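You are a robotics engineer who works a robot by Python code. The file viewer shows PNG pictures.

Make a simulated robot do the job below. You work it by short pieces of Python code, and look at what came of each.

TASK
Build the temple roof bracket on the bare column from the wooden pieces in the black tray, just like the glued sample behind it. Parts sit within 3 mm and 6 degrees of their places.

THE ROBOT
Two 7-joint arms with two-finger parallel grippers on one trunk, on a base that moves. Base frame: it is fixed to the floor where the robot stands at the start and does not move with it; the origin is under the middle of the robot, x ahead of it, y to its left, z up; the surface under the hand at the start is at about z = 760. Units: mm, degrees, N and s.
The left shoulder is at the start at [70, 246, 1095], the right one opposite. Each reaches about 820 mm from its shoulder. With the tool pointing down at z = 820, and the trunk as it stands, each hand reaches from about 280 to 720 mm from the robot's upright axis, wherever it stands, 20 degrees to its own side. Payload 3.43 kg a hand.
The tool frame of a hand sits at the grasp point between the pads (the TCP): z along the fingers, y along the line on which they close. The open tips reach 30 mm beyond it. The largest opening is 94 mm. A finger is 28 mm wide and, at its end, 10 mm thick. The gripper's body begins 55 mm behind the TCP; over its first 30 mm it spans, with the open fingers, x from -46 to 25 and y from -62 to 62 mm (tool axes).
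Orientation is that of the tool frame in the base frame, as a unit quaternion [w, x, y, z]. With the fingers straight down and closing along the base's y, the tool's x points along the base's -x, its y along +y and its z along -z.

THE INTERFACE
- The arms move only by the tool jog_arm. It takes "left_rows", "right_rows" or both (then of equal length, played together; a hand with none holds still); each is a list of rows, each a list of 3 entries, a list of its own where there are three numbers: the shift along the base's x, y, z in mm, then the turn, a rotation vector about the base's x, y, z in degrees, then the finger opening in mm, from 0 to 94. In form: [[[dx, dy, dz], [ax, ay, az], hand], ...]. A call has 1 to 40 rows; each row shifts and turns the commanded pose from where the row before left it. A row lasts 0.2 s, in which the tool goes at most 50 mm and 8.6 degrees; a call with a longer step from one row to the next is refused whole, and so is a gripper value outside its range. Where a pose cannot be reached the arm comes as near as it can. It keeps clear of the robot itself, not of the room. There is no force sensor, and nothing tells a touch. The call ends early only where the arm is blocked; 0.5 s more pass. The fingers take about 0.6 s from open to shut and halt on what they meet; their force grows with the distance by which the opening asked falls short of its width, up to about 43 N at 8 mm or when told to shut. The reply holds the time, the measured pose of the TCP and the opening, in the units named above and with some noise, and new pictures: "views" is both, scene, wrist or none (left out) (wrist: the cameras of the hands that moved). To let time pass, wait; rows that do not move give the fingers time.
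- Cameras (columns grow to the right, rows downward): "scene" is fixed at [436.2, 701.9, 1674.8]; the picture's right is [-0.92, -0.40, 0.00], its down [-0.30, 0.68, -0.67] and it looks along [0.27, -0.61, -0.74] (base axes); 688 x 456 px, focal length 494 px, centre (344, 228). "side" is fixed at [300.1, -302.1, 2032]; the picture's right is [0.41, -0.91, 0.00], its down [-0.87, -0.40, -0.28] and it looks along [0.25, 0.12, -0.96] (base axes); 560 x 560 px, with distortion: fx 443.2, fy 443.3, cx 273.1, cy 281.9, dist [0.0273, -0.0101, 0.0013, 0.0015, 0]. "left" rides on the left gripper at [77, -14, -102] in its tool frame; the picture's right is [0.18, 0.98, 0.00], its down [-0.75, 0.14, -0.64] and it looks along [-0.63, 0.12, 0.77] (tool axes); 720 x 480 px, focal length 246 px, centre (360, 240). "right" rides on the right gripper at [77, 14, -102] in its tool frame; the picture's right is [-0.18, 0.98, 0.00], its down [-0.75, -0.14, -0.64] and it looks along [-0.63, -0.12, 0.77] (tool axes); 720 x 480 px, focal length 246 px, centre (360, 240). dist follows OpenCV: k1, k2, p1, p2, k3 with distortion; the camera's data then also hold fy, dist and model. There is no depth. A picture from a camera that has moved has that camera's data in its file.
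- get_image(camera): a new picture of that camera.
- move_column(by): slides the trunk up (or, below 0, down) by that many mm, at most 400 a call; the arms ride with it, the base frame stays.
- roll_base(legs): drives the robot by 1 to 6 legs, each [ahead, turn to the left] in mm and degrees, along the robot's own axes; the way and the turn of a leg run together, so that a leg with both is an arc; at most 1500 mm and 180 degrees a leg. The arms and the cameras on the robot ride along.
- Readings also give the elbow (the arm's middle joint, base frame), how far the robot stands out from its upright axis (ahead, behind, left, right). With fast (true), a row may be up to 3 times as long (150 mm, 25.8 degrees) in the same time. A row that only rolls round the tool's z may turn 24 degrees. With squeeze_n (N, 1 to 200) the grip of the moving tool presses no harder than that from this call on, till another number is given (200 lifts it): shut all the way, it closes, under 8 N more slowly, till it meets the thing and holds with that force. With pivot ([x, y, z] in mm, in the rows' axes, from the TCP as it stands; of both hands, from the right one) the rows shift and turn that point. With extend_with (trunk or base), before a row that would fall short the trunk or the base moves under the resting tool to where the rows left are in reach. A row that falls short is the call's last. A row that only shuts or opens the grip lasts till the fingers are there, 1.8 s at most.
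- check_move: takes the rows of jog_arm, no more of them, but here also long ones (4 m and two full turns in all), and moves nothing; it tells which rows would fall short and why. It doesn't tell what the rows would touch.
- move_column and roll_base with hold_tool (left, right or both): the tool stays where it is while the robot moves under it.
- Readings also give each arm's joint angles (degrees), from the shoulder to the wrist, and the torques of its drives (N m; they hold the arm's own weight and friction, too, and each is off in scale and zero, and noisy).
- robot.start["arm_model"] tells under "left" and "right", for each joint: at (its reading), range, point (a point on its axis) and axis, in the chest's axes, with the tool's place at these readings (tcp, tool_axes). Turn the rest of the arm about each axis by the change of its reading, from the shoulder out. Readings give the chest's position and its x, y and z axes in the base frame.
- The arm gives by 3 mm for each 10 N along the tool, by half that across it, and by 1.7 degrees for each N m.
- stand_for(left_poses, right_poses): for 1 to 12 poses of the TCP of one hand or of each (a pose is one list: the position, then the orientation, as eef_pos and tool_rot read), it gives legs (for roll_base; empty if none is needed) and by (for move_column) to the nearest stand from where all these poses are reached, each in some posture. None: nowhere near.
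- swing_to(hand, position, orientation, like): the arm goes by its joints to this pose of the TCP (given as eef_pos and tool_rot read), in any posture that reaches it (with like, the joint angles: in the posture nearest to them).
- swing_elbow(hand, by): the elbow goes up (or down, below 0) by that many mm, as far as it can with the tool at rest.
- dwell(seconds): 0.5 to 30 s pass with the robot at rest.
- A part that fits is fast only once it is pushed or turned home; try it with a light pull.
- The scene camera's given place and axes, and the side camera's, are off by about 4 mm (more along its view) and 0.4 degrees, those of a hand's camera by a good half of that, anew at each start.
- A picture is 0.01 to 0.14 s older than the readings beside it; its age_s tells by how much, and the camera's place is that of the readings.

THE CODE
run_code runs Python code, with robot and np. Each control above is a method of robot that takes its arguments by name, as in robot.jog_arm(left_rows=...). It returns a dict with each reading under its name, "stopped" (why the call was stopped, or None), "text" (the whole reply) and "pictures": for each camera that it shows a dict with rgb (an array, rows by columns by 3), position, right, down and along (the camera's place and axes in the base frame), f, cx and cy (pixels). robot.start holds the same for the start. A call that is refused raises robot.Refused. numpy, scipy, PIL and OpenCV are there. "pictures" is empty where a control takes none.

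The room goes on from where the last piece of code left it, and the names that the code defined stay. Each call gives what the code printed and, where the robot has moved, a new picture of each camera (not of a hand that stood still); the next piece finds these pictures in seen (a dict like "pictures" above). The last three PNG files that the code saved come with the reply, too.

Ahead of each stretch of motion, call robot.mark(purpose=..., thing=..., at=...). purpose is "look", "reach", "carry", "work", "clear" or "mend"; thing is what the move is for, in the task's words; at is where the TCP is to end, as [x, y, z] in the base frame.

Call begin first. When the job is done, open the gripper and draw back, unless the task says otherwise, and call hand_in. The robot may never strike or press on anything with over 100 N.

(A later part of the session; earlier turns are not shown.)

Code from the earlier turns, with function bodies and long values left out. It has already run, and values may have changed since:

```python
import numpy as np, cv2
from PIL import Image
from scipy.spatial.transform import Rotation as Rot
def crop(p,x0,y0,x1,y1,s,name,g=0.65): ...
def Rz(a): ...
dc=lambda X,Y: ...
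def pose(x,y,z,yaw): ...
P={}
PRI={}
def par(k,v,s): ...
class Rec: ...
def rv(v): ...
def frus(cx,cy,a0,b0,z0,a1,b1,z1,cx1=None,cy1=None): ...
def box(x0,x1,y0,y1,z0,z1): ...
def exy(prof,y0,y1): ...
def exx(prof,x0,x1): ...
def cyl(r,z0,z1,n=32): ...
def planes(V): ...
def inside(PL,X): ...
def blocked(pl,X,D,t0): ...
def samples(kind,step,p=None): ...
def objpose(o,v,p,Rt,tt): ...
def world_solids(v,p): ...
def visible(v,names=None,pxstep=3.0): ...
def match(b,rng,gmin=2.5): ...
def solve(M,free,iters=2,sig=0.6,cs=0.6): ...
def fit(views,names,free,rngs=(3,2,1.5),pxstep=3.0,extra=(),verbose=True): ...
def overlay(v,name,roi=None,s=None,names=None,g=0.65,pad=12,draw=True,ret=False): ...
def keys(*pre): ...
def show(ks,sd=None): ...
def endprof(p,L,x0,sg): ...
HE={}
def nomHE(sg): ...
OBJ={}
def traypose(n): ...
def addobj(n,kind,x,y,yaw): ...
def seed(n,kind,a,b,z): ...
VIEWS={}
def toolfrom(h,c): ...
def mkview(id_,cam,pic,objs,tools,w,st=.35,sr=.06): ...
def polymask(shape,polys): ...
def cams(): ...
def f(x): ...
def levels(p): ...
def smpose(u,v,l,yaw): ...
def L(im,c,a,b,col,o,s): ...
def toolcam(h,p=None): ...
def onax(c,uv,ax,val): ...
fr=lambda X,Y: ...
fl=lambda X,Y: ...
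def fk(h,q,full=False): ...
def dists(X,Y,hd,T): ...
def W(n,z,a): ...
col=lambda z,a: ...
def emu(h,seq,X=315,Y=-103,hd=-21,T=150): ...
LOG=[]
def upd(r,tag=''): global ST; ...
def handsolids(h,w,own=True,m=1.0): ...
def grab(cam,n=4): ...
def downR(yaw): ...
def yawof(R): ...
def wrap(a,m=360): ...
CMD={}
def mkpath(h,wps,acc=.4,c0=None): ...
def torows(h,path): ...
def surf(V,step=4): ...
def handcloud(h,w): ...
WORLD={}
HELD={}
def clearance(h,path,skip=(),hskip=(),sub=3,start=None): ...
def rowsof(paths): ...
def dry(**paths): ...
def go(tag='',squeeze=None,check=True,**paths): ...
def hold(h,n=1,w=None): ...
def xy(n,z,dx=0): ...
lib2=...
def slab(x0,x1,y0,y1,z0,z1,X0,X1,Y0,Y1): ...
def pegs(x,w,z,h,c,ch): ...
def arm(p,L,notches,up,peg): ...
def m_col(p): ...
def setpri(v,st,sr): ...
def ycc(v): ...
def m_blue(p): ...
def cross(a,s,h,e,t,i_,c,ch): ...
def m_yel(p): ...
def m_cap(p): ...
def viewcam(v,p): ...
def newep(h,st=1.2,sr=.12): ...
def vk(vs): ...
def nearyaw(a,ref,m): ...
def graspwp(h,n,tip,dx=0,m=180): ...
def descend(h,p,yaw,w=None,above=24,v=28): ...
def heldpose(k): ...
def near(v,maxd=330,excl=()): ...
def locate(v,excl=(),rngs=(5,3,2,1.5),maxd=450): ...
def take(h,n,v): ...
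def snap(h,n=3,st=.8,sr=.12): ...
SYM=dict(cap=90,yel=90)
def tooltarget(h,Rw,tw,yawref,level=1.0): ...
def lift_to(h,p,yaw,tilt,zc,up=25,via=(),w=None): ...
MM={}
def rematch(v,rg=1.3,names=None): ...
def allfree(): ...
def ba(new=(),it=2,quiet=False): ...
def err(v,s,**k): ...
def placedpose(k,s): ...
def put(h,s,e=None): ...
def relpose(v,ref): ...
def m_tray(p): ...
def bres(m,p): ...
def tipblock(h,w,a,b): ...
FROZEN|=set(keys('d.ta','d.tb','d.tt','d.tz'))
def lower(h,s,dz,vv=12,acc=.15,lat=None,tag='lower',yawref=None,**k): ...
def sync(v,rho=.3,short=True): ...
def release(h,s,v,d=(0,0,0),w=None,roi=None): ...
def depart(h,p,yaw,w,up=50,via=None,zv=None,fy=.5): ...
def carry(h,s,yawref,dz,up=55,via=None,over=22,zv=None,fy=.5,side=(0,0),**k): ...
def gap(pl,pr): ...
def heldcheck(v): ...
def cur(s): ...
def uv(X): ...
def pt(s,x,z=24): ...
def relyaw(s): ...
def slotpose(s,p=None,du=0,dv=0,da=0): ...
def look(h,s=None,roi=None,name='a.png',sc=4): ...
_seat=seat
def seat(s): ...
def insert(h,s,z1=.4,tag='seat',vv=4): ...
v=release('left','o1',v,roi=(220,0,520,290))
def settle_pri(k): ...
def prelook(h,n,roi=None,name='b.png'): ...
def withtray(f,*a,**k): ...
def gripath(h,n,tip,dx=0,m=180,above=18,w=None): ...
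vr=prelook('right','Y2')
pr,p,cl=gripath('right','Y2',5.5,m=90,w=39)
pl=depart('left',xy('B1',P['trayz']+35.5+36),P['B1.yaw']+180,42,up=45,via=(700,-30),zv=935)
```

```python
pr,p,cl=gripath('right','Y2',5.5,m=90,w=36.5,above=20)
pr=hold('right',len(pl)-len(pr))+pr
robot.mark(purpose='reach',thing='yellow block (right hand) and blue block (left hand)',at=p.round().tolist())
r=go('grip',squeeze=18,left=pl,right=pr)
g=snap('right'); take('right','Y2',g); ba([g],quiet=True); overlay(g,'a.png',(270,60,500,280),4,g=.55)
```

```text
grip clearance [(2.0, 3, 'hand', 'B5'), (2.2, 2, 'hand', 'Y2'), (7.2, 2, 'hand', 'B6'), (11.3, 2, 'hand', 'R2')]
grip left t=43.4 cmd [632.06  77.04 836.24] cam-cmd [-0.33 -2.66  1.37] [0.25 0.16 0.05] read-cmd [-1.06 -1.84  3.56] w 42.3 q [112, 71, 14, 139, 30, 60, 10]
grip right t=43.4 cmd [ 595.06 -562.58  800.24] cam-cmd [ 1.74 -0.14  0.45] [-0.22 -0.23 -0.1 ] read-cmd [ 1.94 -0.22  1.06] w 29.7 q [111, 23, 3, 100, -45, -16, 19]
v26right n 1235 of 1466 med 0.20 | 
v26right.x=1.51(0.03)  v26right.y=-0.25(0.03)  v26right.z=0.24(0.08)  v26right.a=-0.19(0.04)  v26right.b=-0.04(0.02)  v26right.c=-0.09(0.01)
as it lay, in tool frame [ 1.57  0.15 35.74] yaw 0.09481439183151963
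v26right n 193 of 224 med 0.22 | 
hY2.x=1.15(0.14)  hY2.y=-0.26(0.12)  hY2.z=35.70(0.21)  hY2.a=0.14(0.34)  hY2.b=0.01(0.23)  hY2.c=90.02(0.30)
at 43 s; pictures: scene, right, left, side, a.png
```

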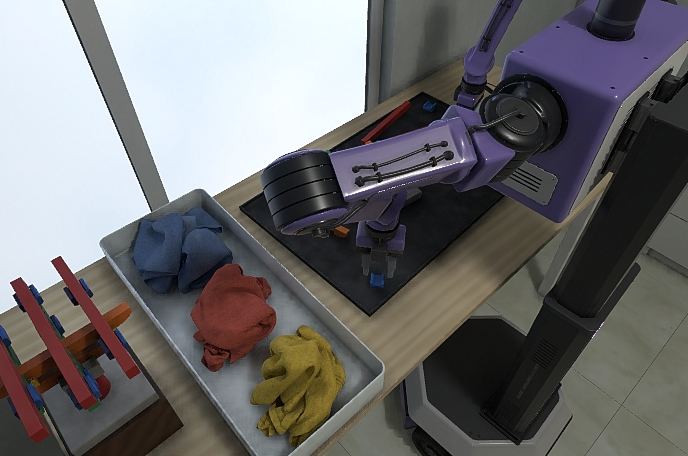

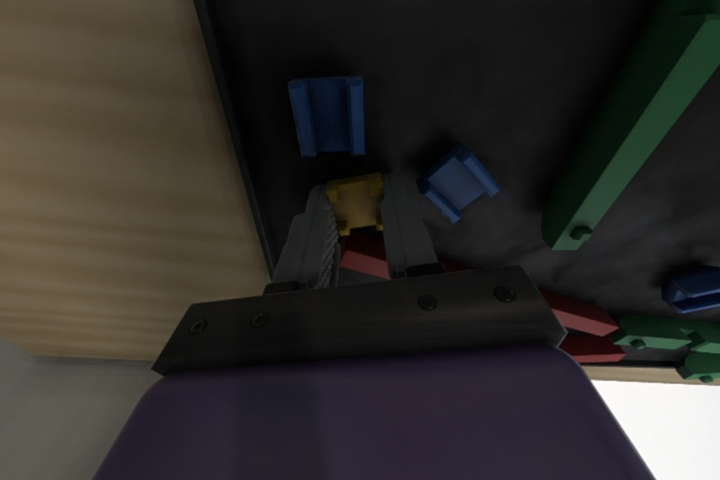

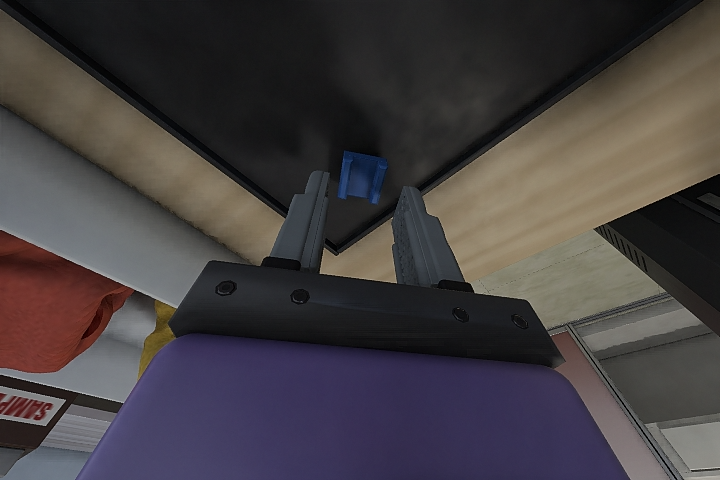

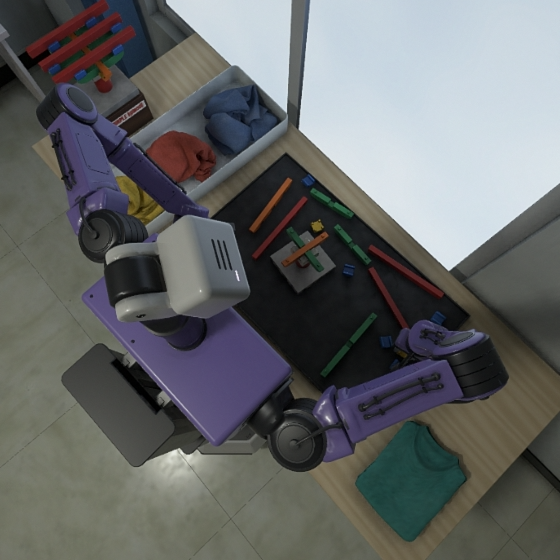

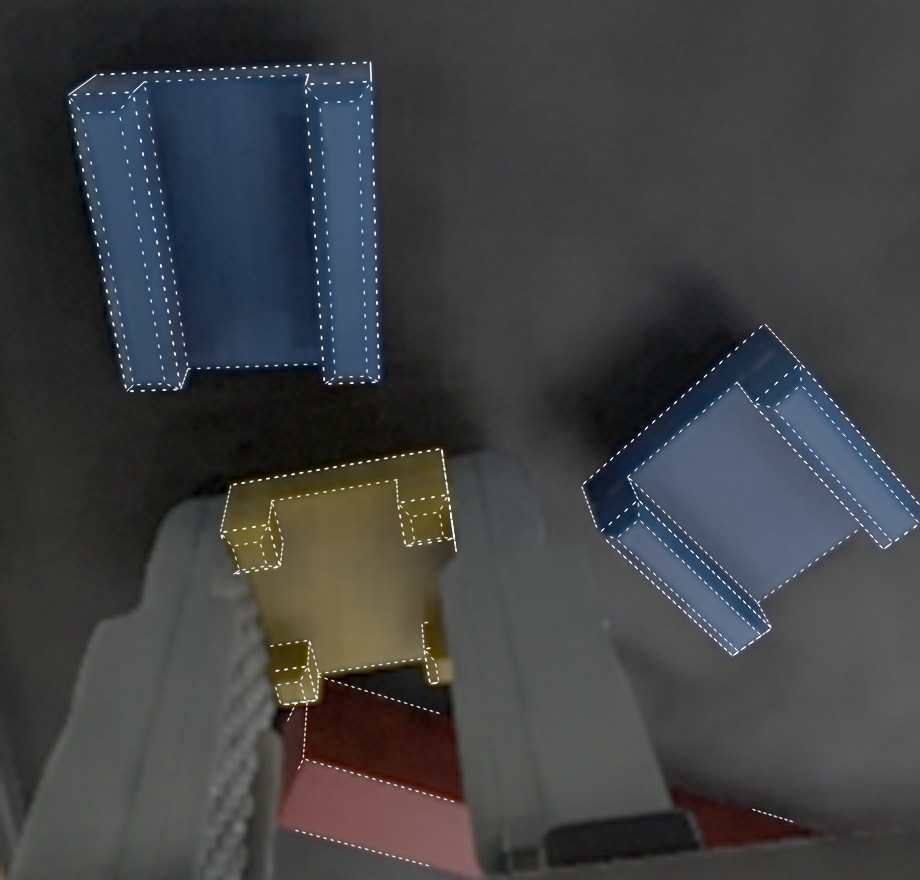

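```python
src=lib2[lib2.index('def visible'):lib2.index('def match')]
src=src.replace("""        if dep<15: continue
        q=proj(c,t)
        if q[0]<-300 or q[0]>W+300 or q[1]<-300 or q[1]>H+300: continue
""","""        if o['kind']=='tray': dep=600
        if dep<-60: continue
        dep=max(dep,.6*np.linalg.norm(t-c['t']))
""").replace("if k.sum(): out","if k.sum()>2: out").replace("        X=X@R.T+t; D=D@R.T;","""        bot=(X[:,2]<1.0)&(not(o.get('tool') and t[2]>P['trayz']+10))
        if o['kind']=='tray':
            cl_=R.T@(c['t']-t); ex=np.abs(np.abs(X[:,0])-P['d.ta']/2)<.01; ey=np.abs(np.abs(X[:,1])-P['d.tb']/2)<.01
            m_=(X[:,2]>P['d.tz']-.01)&((ex&(cl_[0]*np.sign(X[:,0])<P['d.ta']/2-15))|(ey&(cl_[1]*np.sign(X[:,1])<P['d.tb']/2-15)))
            I,J,T,X,D,fr,bot=I[m_],J[m_],T[m_],X[m_],D[m_],fr[m_],bot[m_]
        X=X@R.T+t; D=D@R.T;""").replace("fr=fr[k]))","fr=fr[k],bot=bot[k]))")
exec(src)
P['d.tb']=750; P['d.ta']=459; P['TRAY.x']=693.6; P['TRAY.y']=-273.5; P['d.tz']=6
TV=[dict(x,objs=x['objs']+[OBJ['TRAY']]) for k,x in VIEWS.items() if k in MM and x['cam'] in HE and k[:2] not in('v0',)]
tk=keys('TRAY.')+['d.ta','d.tb','d.tz']
sd,_=fit(TV,['TRAY'],tk,rngs=(5,3,2,1.5)); show(tk,sd)
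sync(g,0)
pa,p=carry('right','y+',-30,26,up=50,via=(600,-380),zv=965,**seat('y+')); print(len(pa),clearance('right',pa))
robot.mark(purpose='carry',thing='yellow block onto the short orange arm',at=p.round().tolist())
r=go('carry',right=pa)
v=look('right','y+',(200,60,520,290),sc=3); sync(v,.25,short=False)
lower('right','y+',8.5,**seat('y+'))
v=look('right','y+',(200,60,520,290),'b.png',3)
```

```text
v1left n 175 of 175 med 0.11 | v1right n 143 of 143 med 0.32 | v3left n 32 of 32 med 0.68 | v4right n 25 of 25 med 0.09 | v6left n 14 of 14 med 1.02 | v7left n 77 of 77 med 0.13 | v8left n 72 of 72 med 0.20 | v9left n 68 of 68 med 0.38 | v10left n 68 of 68 med 0.14 | v12left n 39 of 39 med 0.09 | v13right n 38 of 38 med 0.06 | v14left n 24 of 24 med 0.12 | v15right n 30 of 30 med 0.08 | v16right n 90 of 90 med 0.19 | v17right n 88 of 88 med 0.19 | v18right n 84 of 84 med 0.16 | v19right n 83 of 83 med 0.16 | v21left n 106 of 106 med 0.11 | v22left n 97 of 97 med 0.14 | v23left n 95 of 95 med 0.06 | v24left n 92 of 92 med 0.05 | v25right n 29 of 29 med 0.12 | v26right n 32 of 32 med 0.30 | 
TRAY.x=694.15(0.04)  TRAY.y=-270.24(0.04)  TRAY.yaw=-21.38(0.01)  d.ta=458.60(0.15)  d.tb=749.40(0.16)  d.tz=7.54(0.08)
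sync right settled offset [ 3.19 -1.11 -2.11] deviation [ 1.07 -0.19 -0.06] [ 0.06 -0.03  0.09]
15 [(2.8, 0, 'hand', 'B5'), (6.5, 0, 'part', 'B5'), (6.5, 0, 'part', 'B6'), (7.2, 0, 'hand', 'B6'), (8.5, 1, 'hand', 'R2'), (8.6, 1, 'part', 'R2'), (19.9, 14, 'part', '@o1')]
carry right t=47.5 cmd [ 669.9  -172.43  954.33] cam-cmd [ 0.21 -0.22  2.53] [-0.15  0.12 -0.25] read-cmd [ 0.6  -1.27  2.27] w 29.7 q [122, -9, 49, 103, -44, -52, 109]
v27right n 816 of 1077 med 0.20 | 
v27right.x=0.64(0.12)  v27right.y=-0.36(0.11)  v27right.z=1.96(0.08)  v27right.a=-0.08(0.03)  v27right.b=0.14(0.04)  v27right.c=-0.14(0.02)
held change [ 0.13  0.14 -0.06  0.04  0.41  0.07] sd [0.25 0.13 0.35 0.39 0.51 0.27]
hY2.x=1.10  hY2.y=-0.16  hY2.z=35.68  hY2.a=0.18  hY2.b=0.06  hY2.c=90.10
seat {'du': 0.02, 'dv': 0.18, 'da': -0.04}
part - seat (seat frame) [-0.03 -0.56 27.89] rot [ 0.15  0.08 -0.11]
part - seat (seat frame) [-0.04 -0.74 27.89] rot [ 0.15  0.08 -0.07]
sync right settled offset [ 3.19 -1.11 -2.11] deviation [ 0.59 -0.37  1.79] [0.14 0.06 0.1 ]
lower right t=48.6 cmd [ 669.76 -172.39  936.73] cam-cmd [-1.02 -1.08  0.98] [-0.22  0.01 -0.08] read-cmd [-0.06 -1.61  1.97] w 29.7 q [120, -10, 47, 102, -46, -49, 109]
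v28right n 799 of 1055 med 0.21 | 
v28right.x=-0.58(0.10)  v28right.y=-0.53(0.09)  v28right.z=0.50(0.06)  v28right.a=-0.06(0.03)  v28right.b=0.10(0.03)  v28right.c=-0.03(0.02)
held change [ 0.24  0.06 -0.15  0.    0.37 -0.01] sd [0.25 0.12 0.33 0.38 0.51 0.27]
hY2.x=1.12  hY2.y=-0.14  hY2.z=35.66  hY2.a=0.24  hY2.b=0.10  hY2.c=90.15
seat {'du': 0.03, 'dv': 0.14, 'da': -0.05}
part - seat (seat frame) [-0.78  0.39  9.  ] rot [ 0.13  0.02 -0.02]
part - seat (seat frame) [-0.81  0.25  9.  ] rot [0.13 0.02 0.03]
at 49 s; pictures: scene, right, side, a.png, b.png
```

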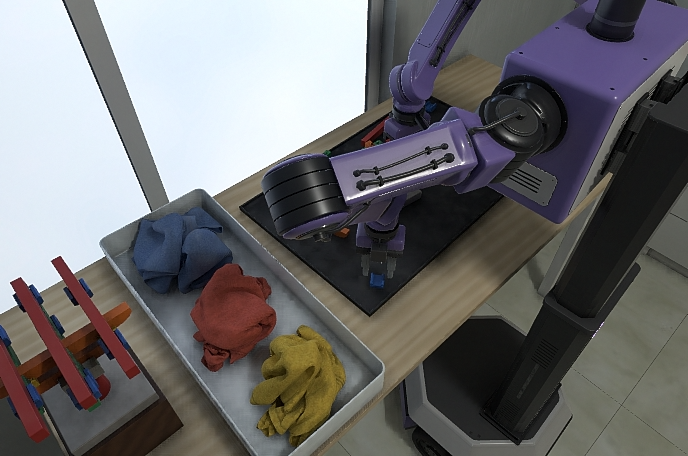

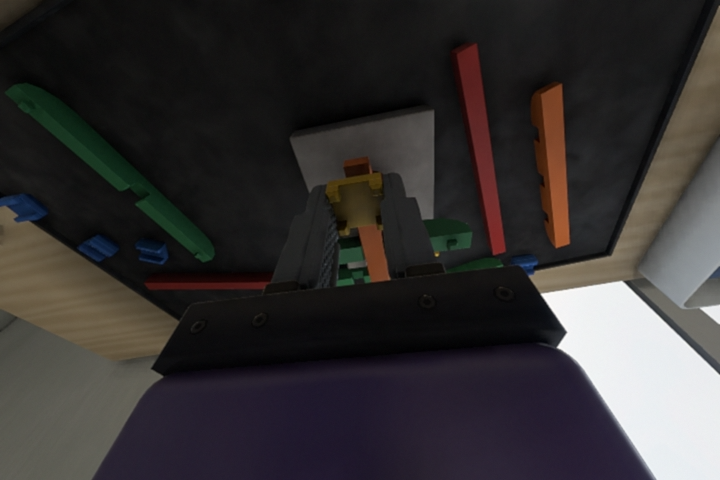

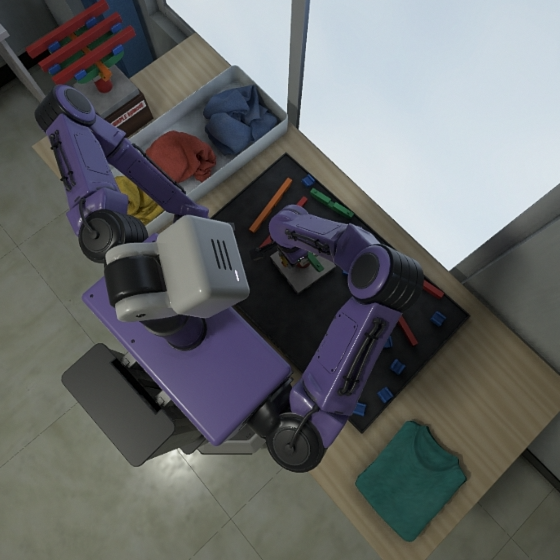

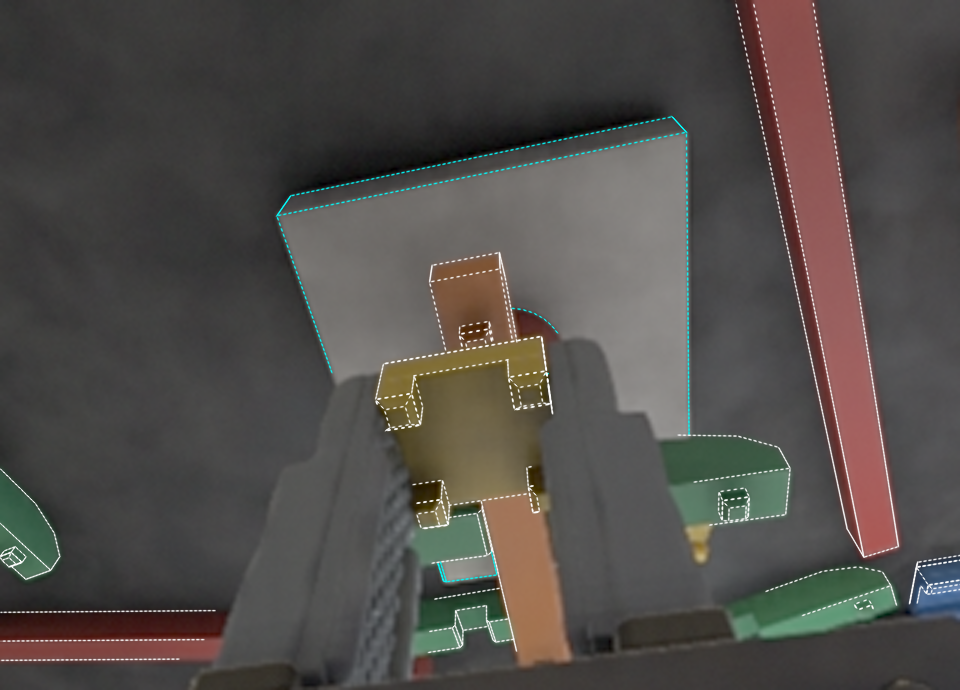

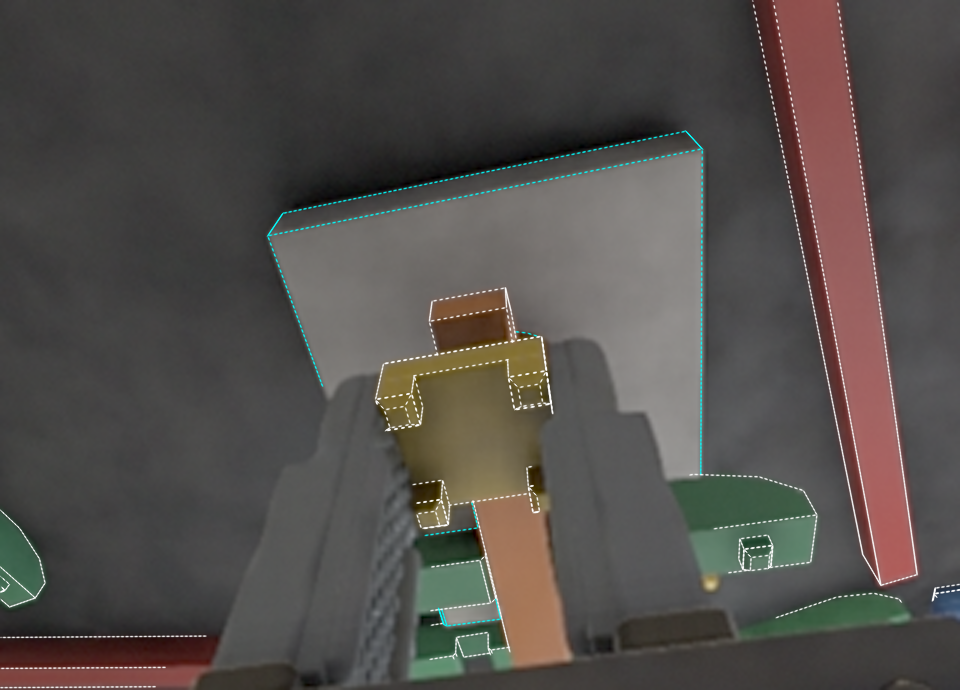

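```python
VER={}
def renew(s,v=None,sxy=.5,sa=.5,sz=.15,st=.15):
    old=WORLD['@'+s]; k0=old['name']; VER[s]=VER.get(s,0)+1; k='@%s#%d'%(s,VER[s])
    for a,sg in zip('xyzabc',(sxy,sxy,sz,st,st,sa)): par(k+'.'+a,P[k0+'.'+a],sg)
    o=dict(name=k,kind=old['kind'],pose=placedpose(k,s)); WORLD['@'+s]=o
    if v is not None: v['objs']=[o if x is old else x for x in v['objs']]
def structcheck(v,excl=(),thr=.3):
    """refit each placed part in this view alone; report the shifts"""
    out={}
    for s in [k[1:] for k in WORLD if k[0]=='@']:
        n=WORLD['@'+s]['name']
        if n in excl: continue
        B=visible(v,[n])
        if not B or len(B[0]['I'])<40: continue
        ks=keys(n+'.'); p0={k:P[k] for k in ks}; pr0={k:PRI[k] for k in ks}
        for k,sg in zip(ks,(.7,.7,.15,.3,.3,.7)): PRI[k]=(P[k],sg)
        sd,_=fit([v],[n],ks,rngs=(3,2,1.5),verbose=False); d=np.array([P[k]-p0[k] for k in ks]); P.update(p0); PRI.update(pr0); out[s]=d
    big={s:d for s,d in out.items() if np.abs(d[:3]).max()>thr or np.abs(d[3:]).max()>.45}
    print('structure: checked',len(out),'shifted',big if big else 'none'); return big
def locate(v,excl=(),rngs=(5,3,2,1.5),maxd=520):
    if not any(o['name']=='TRAY' for o in v['objs']): v['objs'].append(OBJ['TRAY'])
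    names=near(v,maxd,excl)+['TRAY']
    ks=keys(v['id']+'.'); old={k:PRI[k] for k in ks}
    for k in ks: PRI[k]=(0,PRI[k][1]*3)
    sd,M=fit([v],names,ks,rngs=rngs,verbose=False); PRI.update(old); r=np.concatenate([bres(m,P) for m in M])
    print(v['id'],'n',len(r),'res %.2f'%np.median(np.abs(r)),'offset',np.array([P[k] for k in ks]),'sd %.2f'%max(sd[k] for k in ks[:3])); return M
FROZEN-={'d.ta','d.tb','d.tz'}
for k in tk: PRI[k]=(P[k],.15 if k!='TRAY.yaw' else .02)
def look(h,s=None,roi=None,name='a.png',sc=3,chk=False):
    v=snap(h); locate(v,rngs=(4,2.5,1.5))
    if HELD.get(h): v['hc']=heldcheck(v)
    if chk:
        v['shift']=structcheck(v)
        for q in v['shift']: renew(q,v)
    sd=ba([v],quiet=True)
    if s:
        k=seat(s); print('seat',{a:round(float(b),2) for a,b in k.items()}); v['err']=err(v,s,quiet=True); v['serr']=err(v,s,**k)
    if roi: overlay(v,name,roi,sc,g=.55)
    return v
def err(v,s,quiet=False,**k):
    h=v['cam']; c,Rt,tt=viewcam(v,P); Rh,th=HELD[h]['pose'](P); R,t=Rt@Rh,tt+Rt@th; Rs,ts=slotpose(s,**k); m=SYM.get(HELD[h]['kind'],180)
    E=Rs.T@R; a=np.degrees(np.arctan2(E[1,0],E[0,0])); E=E@Rz(-(a-wrap(a,m))); e=np.degrees(Rot.from_matrix(E).as_rotvec())
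    if not quiet: print('>>> part - seat',s,Rs.T@(t-ts),'rot',e)
    return Rs.T@(t-ts),e
sync(v,.5)
insert('right','y+',.7,vv=3)
v=look('right','y+',(240,100,500,290),sc=4,chk=True)
```

```text
sync right settled offset [ 3.15 -1.19 -1.99] deviation [-0.3  -0.57  0.8 ] [0.12 0.11 0.03]
trim [-0.4  -0.32  8.59]
seat right t=49.9 cmd [ 669.82 -172.34  928.91] cam-cmd [-0.83 -0.3   0.13] [ 0.    0.15 -0.14] read-cmd [-1.02 -0.76 -0.81] w 29.7 q [119, -11, 46, 102, -47, -48, 108]
[ 0.09 -0.11 -0.81 -0.72 -0.2  -0.15  0.  ] [-0.0002, 0.0003, 1.0]
v29right n 1094 res 0.22 offset [-0.3   0.09  0.18  0.08  0.14  0.04] sd 0.09
held change [ 0.18  0.08 -0.18  0.18  0.06 -0.02] sd [0.25 0.13 0.34 0.39 0.46 0.29]
structure: checked 2 shifted {'g1': array([-0.01, -1.19,  0.07,  0.06, -0.12, -0.33]), 'o1': array([ 0.71,  0.3 ,  0.  ,  0.01,  0.12, -1.01])}
seat {'du': 0.26, 'dv': 0.26, 'da': -0.43}
>>> part - seat y+ [-0.25  0.2   0.8 ] rot [ 0.2  -0.06  0.45]
at 50 s; pictures: scene, right, side, a.png
```

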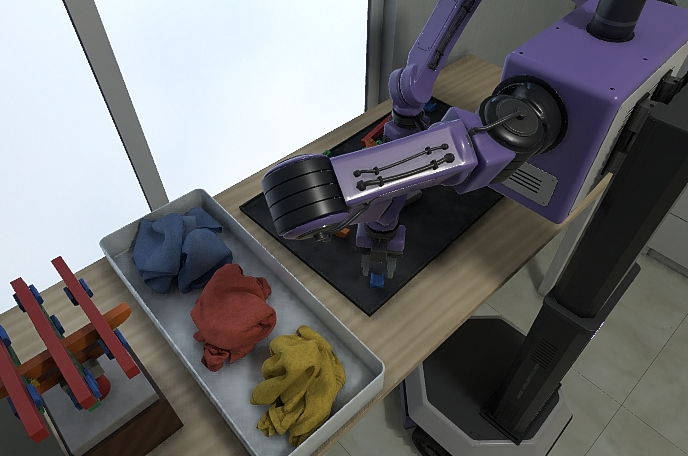

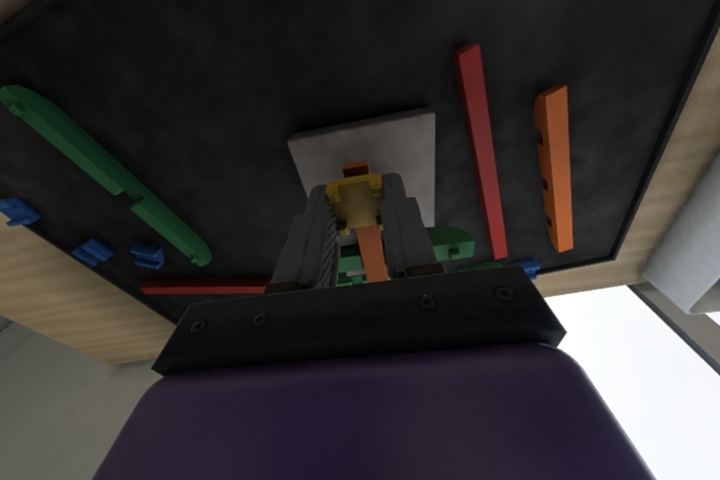

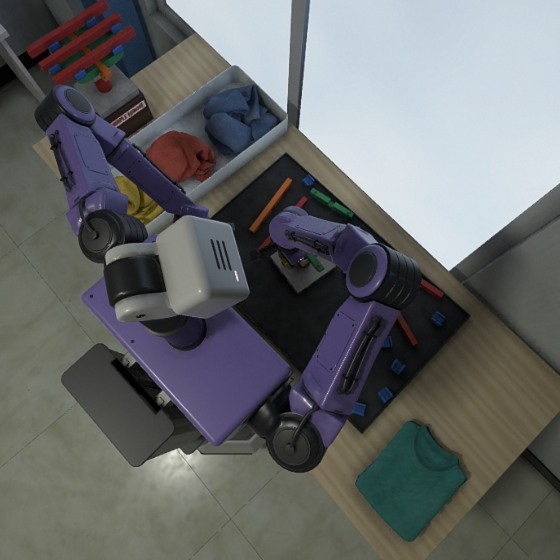

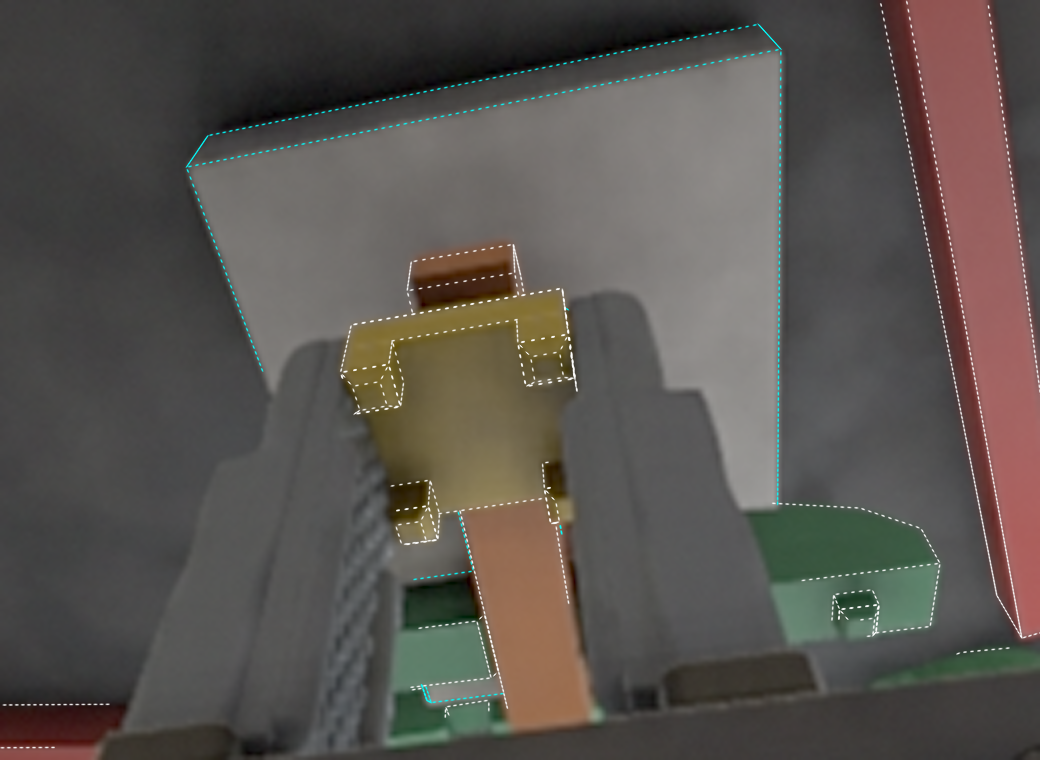

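```python
MM.pop(v['id'],None)
for s in('cap','g1','o1'): renew(s,v,sxy=2,sa=1,sz=2,st=4)
for s in('cap','g1','o1'):
    n=WORLD['@'+s]['name']; k0='@'+s
    for a in 'xyzabc': P[n+'.'+a]=P[k0+'.'+a]; PRI[n+'.'+a]=(P[k0+'.'+a],PRI[n+'.'+a][1])
overlay(v,'a.png',(310,145,490,290),7,g=.55)
vprev=VIEWS['v28right']
im=np.hstack([overlay(x,'',(320,145,410,285),7,g=.5,draw=False,ret=True) for x in(vprev,v)]); Image.fromarray(im).save('b.png')
crop(grab('side',3),260,215,345,295,11,'c.png',.55)
```

```text
at 50 s; pictures: a.png, b.png, c.png
```

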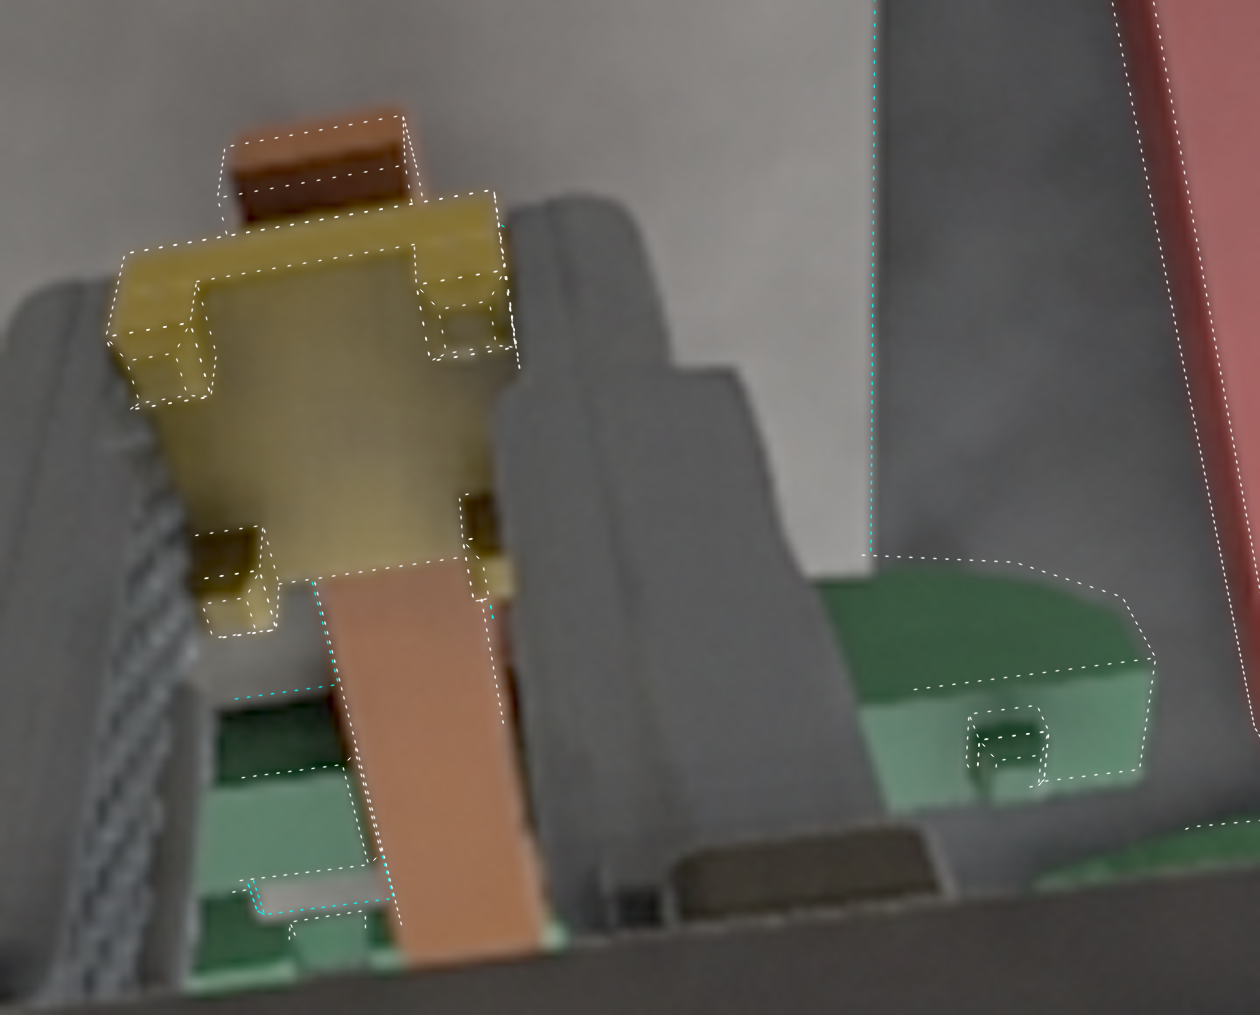

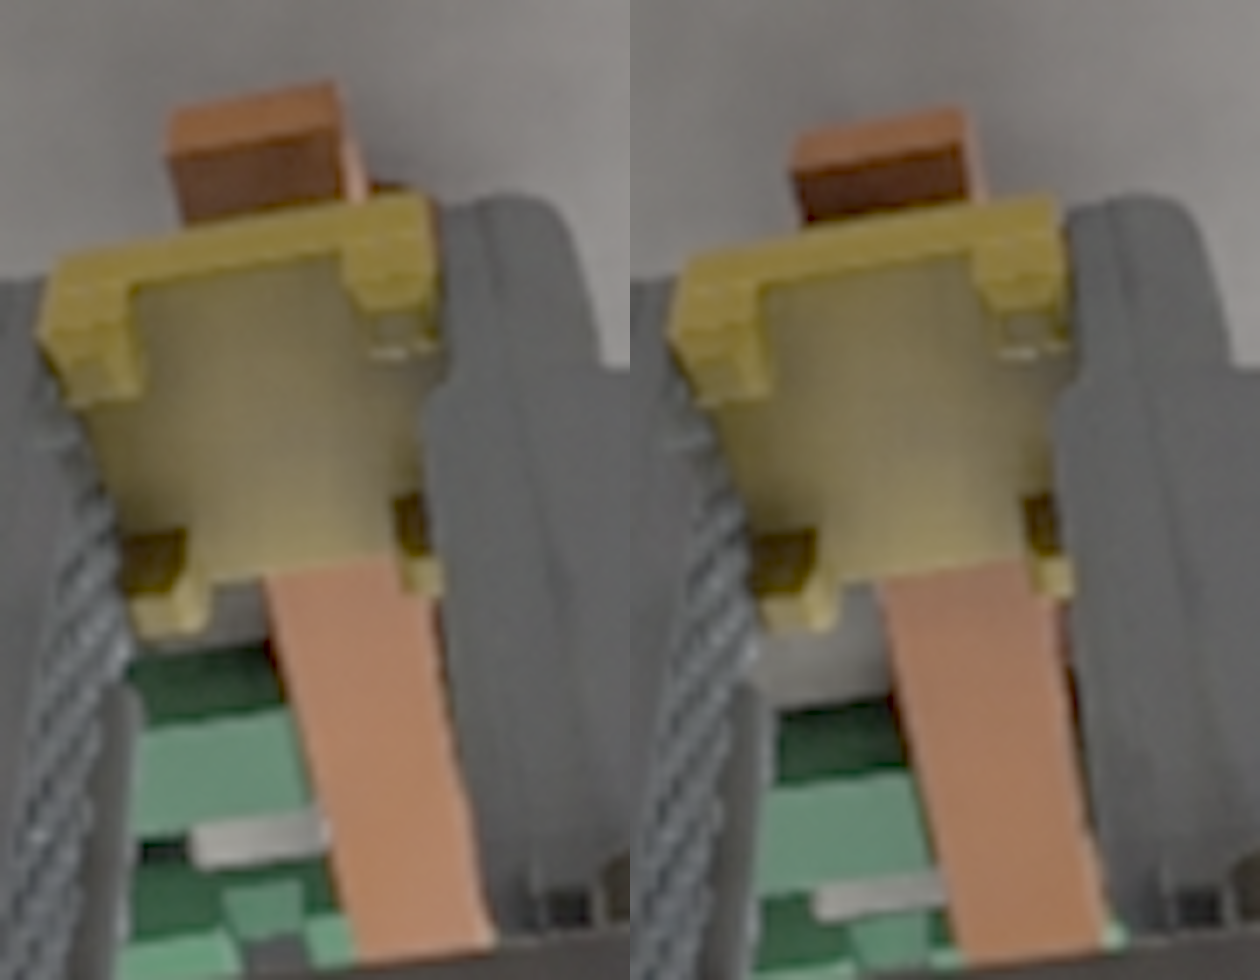

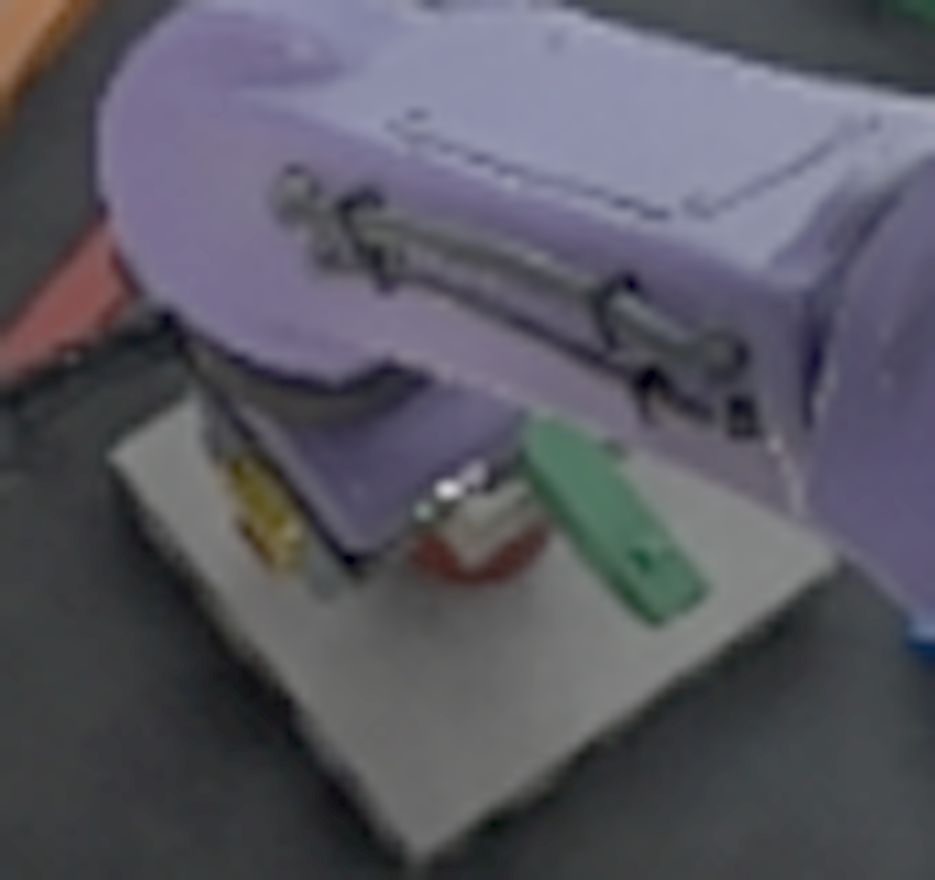

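```python
n=WORLD['@o1']['name']; ng=WORLD['@g1']['name']; nc=WORLD['@cap']['name']
for b0,z0,x0 in[(5,2.5,-1.5),(3,1.5,0),(7,3.5,-2)]:
    for a in 'xyzabc': P[n+'.'+a]=PRI[n+'.'+a][0]
    P[n+'.b']=b0;P[n+'.z']=z0;P[n+'.x']=x0;P[n+'.c']=-.7
    PRI[n+'.a']=(0,.7)
    sd,M_=fit([v],[n],keys(n+'.'),rngs=(2.5,2,1.5),pxstep=1.5); show(keys(n+'.'),sd)
    R,t=WORLD['@o1']['pose'](P); c,Rt,tt=viewcam(v,P); Rh,th=HELD['right']['pose'](P)
    print(' peg top (u,v,z)',uv(t+R@[60,0,30]),'block bottom centre',uv(tt+Rt@th))
P[ng+'.z']=1.5;P[ng+'.y']=-.5
sd,M_=fit([v],[ng],keys(ng+'.'),rngs=(3,2,1.5),pxstep=1.5); show(keys(ng+'.'),sd)
overlay(v,'a.png',(310,145,490,290),6,g=.55)
for tag,r,_ in LOG[-4:]: print(tag,r['right_joint angles'],r['right_joint torques'],r['chest axes'][2],r['right_eef_pos'])
```

```text
v29right n 97 of 107 med 0.19 | 
@o1#2.x=-0.78(0.86)  @o1#2.y=-0.07(0.34)  @o1#2.z=3.33(1.43)  @o1#2.a=0.22(0.63)  @o1#2.b=4.79(1.10)  @o1#2.c=-0.68(0.23)
 peg top (u,v,z) [  0.88  61.51 132.36] block bottom centre [  0.01  60.47 128.84]
v29right n 97 of 107 med 0.19 | 
@o1#2.x=-0.78(0.86)  @o1#2.y=-0.07(0.34)  @o1#2.z=3.34(1.43)  @o1#2.a=0.22(0.63)  @o1#2.b=4.79(1.10)  @o1#2.c=-0.68(0.23)
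 peg top (u,v,z) [  0.88  61.51 132.37] block bottom centre [  0.01  60.47 128.84]
v29right n 97 of 107 med 0.19 | 
@o1#2.x=-0.78(0.86)  @o1#2.y=-0.07(0.34)  @o1#2.z=3.33(1.43)  @o1#2.a=0.22(0.63)  @o1#2.b=4.79(1.10)  @o1#2.c=-0.68(0.23)
 peg top (u,v,z) [  0.88  61.51 132.36] block bottom centre [  0.01  60.47 128.84]
v29right n 145 of 159 med 0.18 | 
@g1#2.x=0.10(0.19)  @g1#2.y=-1.06(0.68)  @g1#2.z=-0.15(0.60)  @g1#2.a=-0.75(0.60)  @g1#2.b=-0.38(0.65)  @g1#2.c=-0.18(0.62)
grip [110.6, 22.9, 3.0, 99.5, -45.3, -16.4, 19.0] [12.55, -1.05, 1.76, -1.19, -0.09, 0.12, -0.09] [0.0, -0.0001, 1.0] [597.0, -562.8, 801.3]
carry [122.1, -8.6, 49.1, 103.4, -44.4, -51.6, 108.7] [10.69, 4.85, 5.43, -2.63, -0.06, 0.17, -0.09] [0.0002, 0.0, 1.0] [670.5, -173.7, 956.6]
lower [120.4, -10.4, 47.1, 102.5, -46.2, -49.0, 108.8] [10.8, 4.81, 5.11, -2.09, -0.1, 0.17, -0.16] [0.0002, 0.0, 1.0] [669.7, -174.0, 938.7]
seat [119.3, -11.2, 46.3, 101.7, -46.7, -48.1, 108.5] [10.89, 4.7, 4.3, -2.81, -0.3, 0.02, -0.16] [-0.0002, 0.0003, 1.0] [668.8, -173.1, 928.1]
at 50 s; pictures: a.png
```

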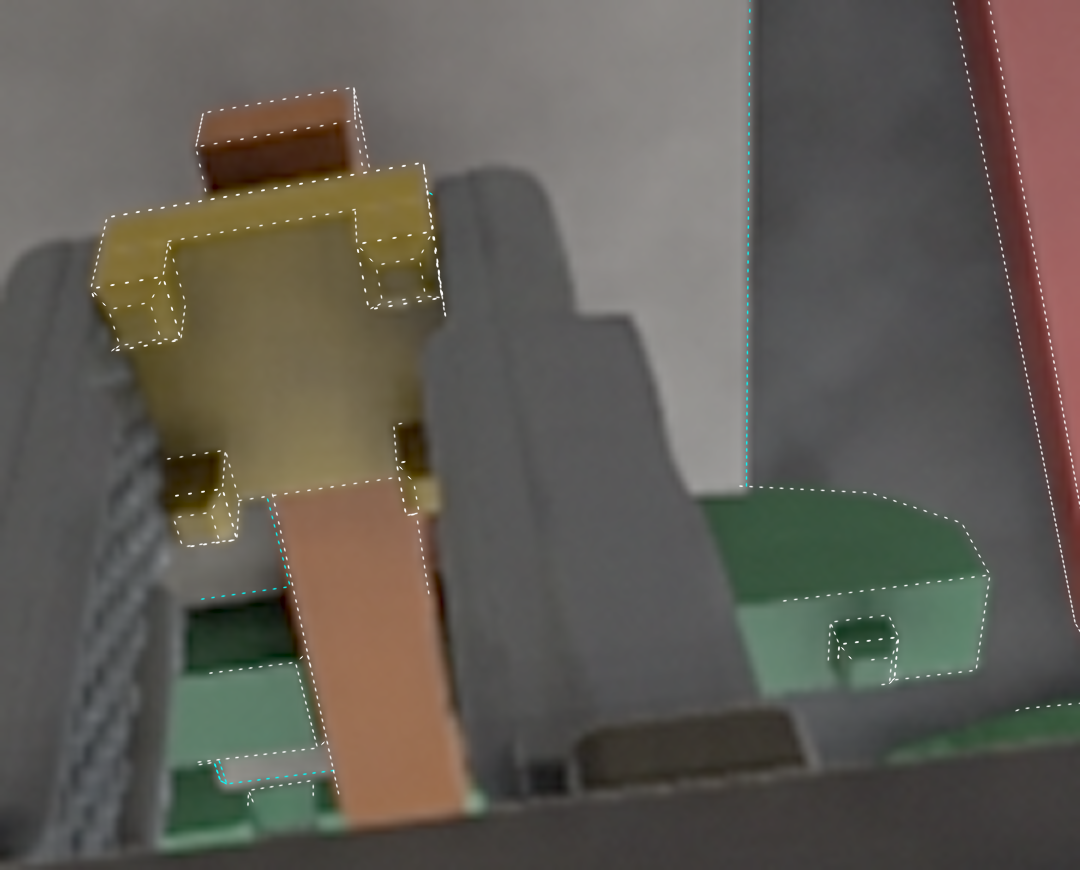

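```python
c=CMD['right']
robot.mark(purpose='mend',thing='yellow block on the short orange arm',at=(c['p']+[0,0,7]).round().tolist())
r=go('lift',right=mkpath('right',[dict(p=c['p']+[0,0,7],v=1.6)],acc=.02))
def reset_struct(sxy=1.2,sa=1.):
    for s in [k[1:] for k in WORLD if k[0]=='@']:
        renew(s,None,sxy,sa); n=WORLD['@'+s]['name']
        for a in 'zab': P[n+'.'+a]=0; PRI[n+'.'+a]=(0,.15 if a=='z' else .2)
reset_struct()
for s in('cap','g1','o1'):
    n=WORLD['@'+s]['name']
    for a in 'xyc': PRI[n+'.'+a]=(0,.6 if s=='cap' else 1.2)
v=snap('right'); ns=[WORLD['@'+s]['name'] for s in('cap','g1','o1')]
locate(v,excl=ns); heldcheck(v)
sd,_=fit([v],ns,[k for n in ns for k in keys(n+'.')],rngs=(4,3,2,1.5),pxstep=1.5)
sd=ba([v],quiet=True)
for n in ns: show(keys(n+'.'),sd)
print(seat('y+')); err(v,'y+',**_seat('y+'))
overlay(v,'a.png',(310,135,490,290),6,g=.55)
```

```text
lift right t=51.6 cmd [ 669.82 -172.34  935.91] cam-cmd [ 0.72 -0.18  0.87] [-0.09 -0.01 -0.07] read-cmd [-0.32 -1.46 -1.71] w 29.7 q [120, -11, 47, 102, -46, -49, 108]
v30right n 903 res 0.16 offset [ 0.07  0.11 -0.4   0.03  0.09  0.01] sd 0.10
held change [ 0.25  0.08 -0.19  0.04  0.42 -0.09] sd [0.25 0.12 0.33 0.38 0.51 0.27]
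v30right n 313 of 338 med 0.19 | 
@cap#2.x=0.14(0.31)  @cap#2.y=-0.60(0.32)  @cap#2.z=0.04(0.15)  @cap#2.a=0.02(0.19)  @cap#2.b=0.03(0.20)  @cap#2.c=0.11(0.52)
@g1#3.x=0.13(0.19)  @g1#3.y=-0.68(0.28)  @g1#3.z=-0.00(0.15)  @g1#3.a=-0.02(0.20)  @g1#3.b=0.00(0.19)  @g1#3.c=-0.61(0.27)
@o1#3.x=-0.65(0.27)  @o1#3.y=-0.12(0.17)  @o1#3.z=0.01(0.15)  @o1#3.a=0.01(0.20)  @o1#3.b=-0.01(0.20)  @o1#3.c=-0.39(0.20)
{'du': np.float64(0.31533720783525565), 'dv': np.float64(-0.40364749085608764), 'da': np.float64(-0.2706280654378673)}
>>> part - seat y+ [-0.39  0.94  7.28] rot [ 0.14 -0.05  0.37]
at 52 s; pictures: scene, right, side, a.png
```

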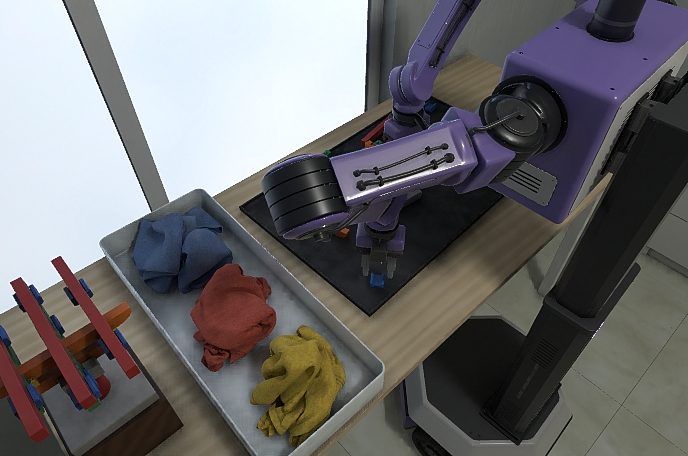

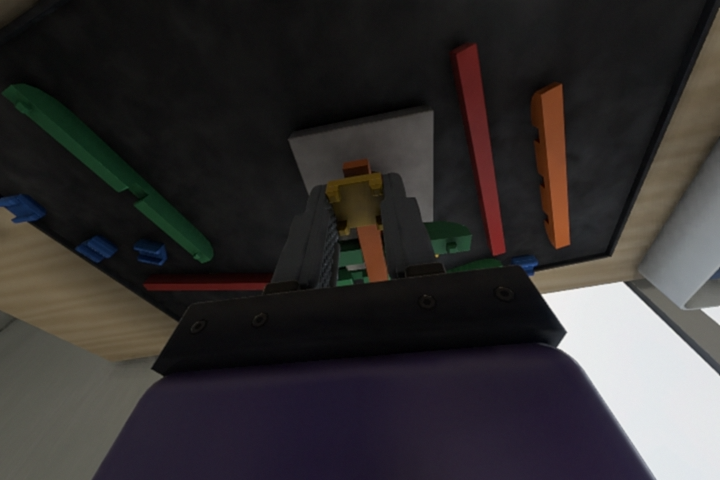

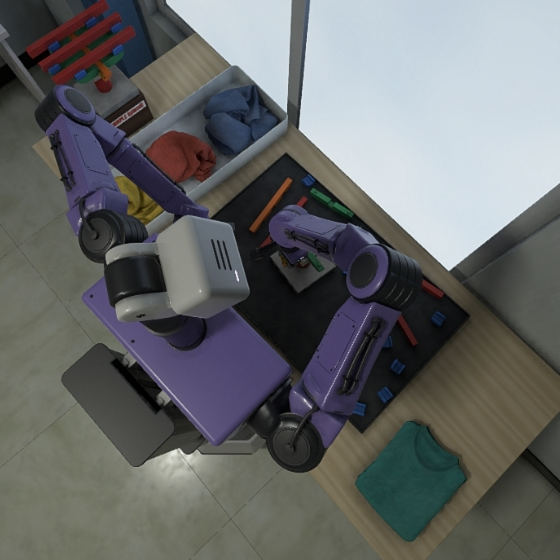

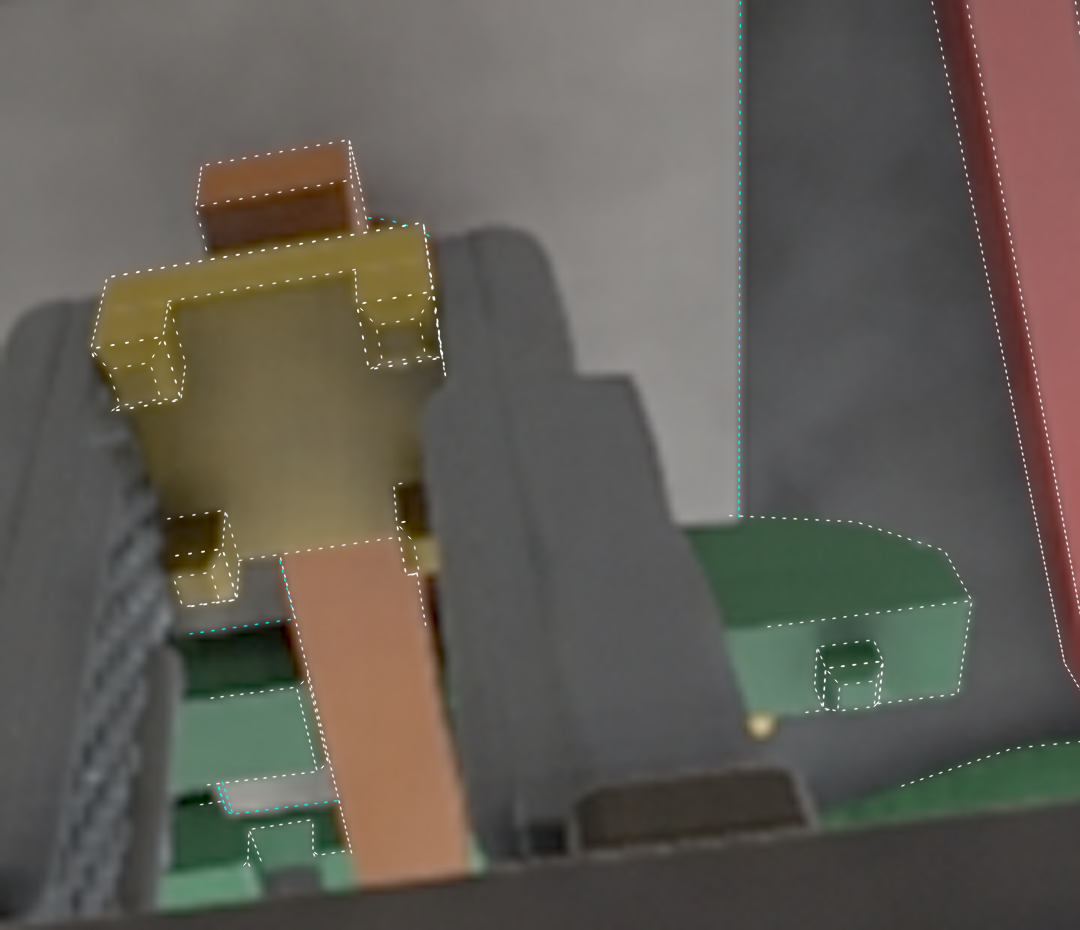

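```python
OUT=dict([('y+',(0,1)),('y-',(0,-1)),('b1+',(1,0)),('b1-',(-1,0))]+[('b'+a+b,(1 if a=='+' else -1,0)) for a in'+-' for b in'0+-'])
_seat2=seat
def seat(s):
    if s in OUT:
        k=_seat(s); k['du']+=.2*OUT[s][0]; k['dv']+=.2*OUT[s][1]; k['da']*=.7; return k
    return _seat2(s)
def step(h,s,z1,tag='ease',rows=None):
    p,yaw,tilt=tooltarget(h,*slotpose(s,**seat(s)),CMD[h]['yaw']); c=CMD[h]; e=p+[0,0,z1]; d=e-c['p']; print('step',d)
    n=rows or int(np.clip(np.ceil(abs(d[2])/1.5)+1,2,8)); t0=np.degrees(Rot.from_matrix(c['R']@downR(c['yaw']).T).as_rotvec()); pa=[]
    for i in range(1,n+1):
        fl_=min(1,i/max(1,n//2)); fz=(1-np.cos(np.pi*i/n))/2; y=c['yaw']+(yaw-c['yaw'])*fl_
        pa.append(dict(p=c['p']+d*[fl_,fl_,fz],yaw=y,w=c['w'],R=rv(t0+(tilt-t0)*fl_)@downR(y)))
    return go(tag,check=False,**{h:pa+[pa[-1]]})
robot.mark(purpose='carry',thing='yellow block onto the short orange arm',at=(CMD['right']['p']-[0,0,7]).round().tolist())
sync(v,.7); step('right','y+',4.9)
v=look('right','y+',(310,135,490,290),sc=5,chk=True)
```

```text
sync right settled offset [ 3.18 -1.18 -1.96] deviation [-0.14 -0.2  -0.01] [ 0.01  0.11 -0.03]
step [ 0.74 -0.04 -2.38]
ease right t=52.5 cmd [ 670.64 -172.22  933.15] cam-cmd [-0.06  1.02  1.28] [ 0.04 -0.01  0.1 ] read-cmd [-0.74  0.12  2.75] w 29.7 q [120, -11, 47, 102, -46, -49, 108]
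v31right n 1164 res 0.18 offset [0.61 0.78 1.03 0.11 0.12 0.27] sd 0.08
held change [ 0.17  0.01 -0.1   0.06  0.25 -0.08] sd [0.25 0.13 0.34 0.38 0.51 0.28]
structure: checked 2 shifted none
seat {'du': 0.51, 'dv': -0.5, 'da': -0.26}
>>> part - seat y+ [1.01 0.   5.89] rot [ 0.16 -0.08  0.26]
at 53 s; pictures: scene, side, a.png
```

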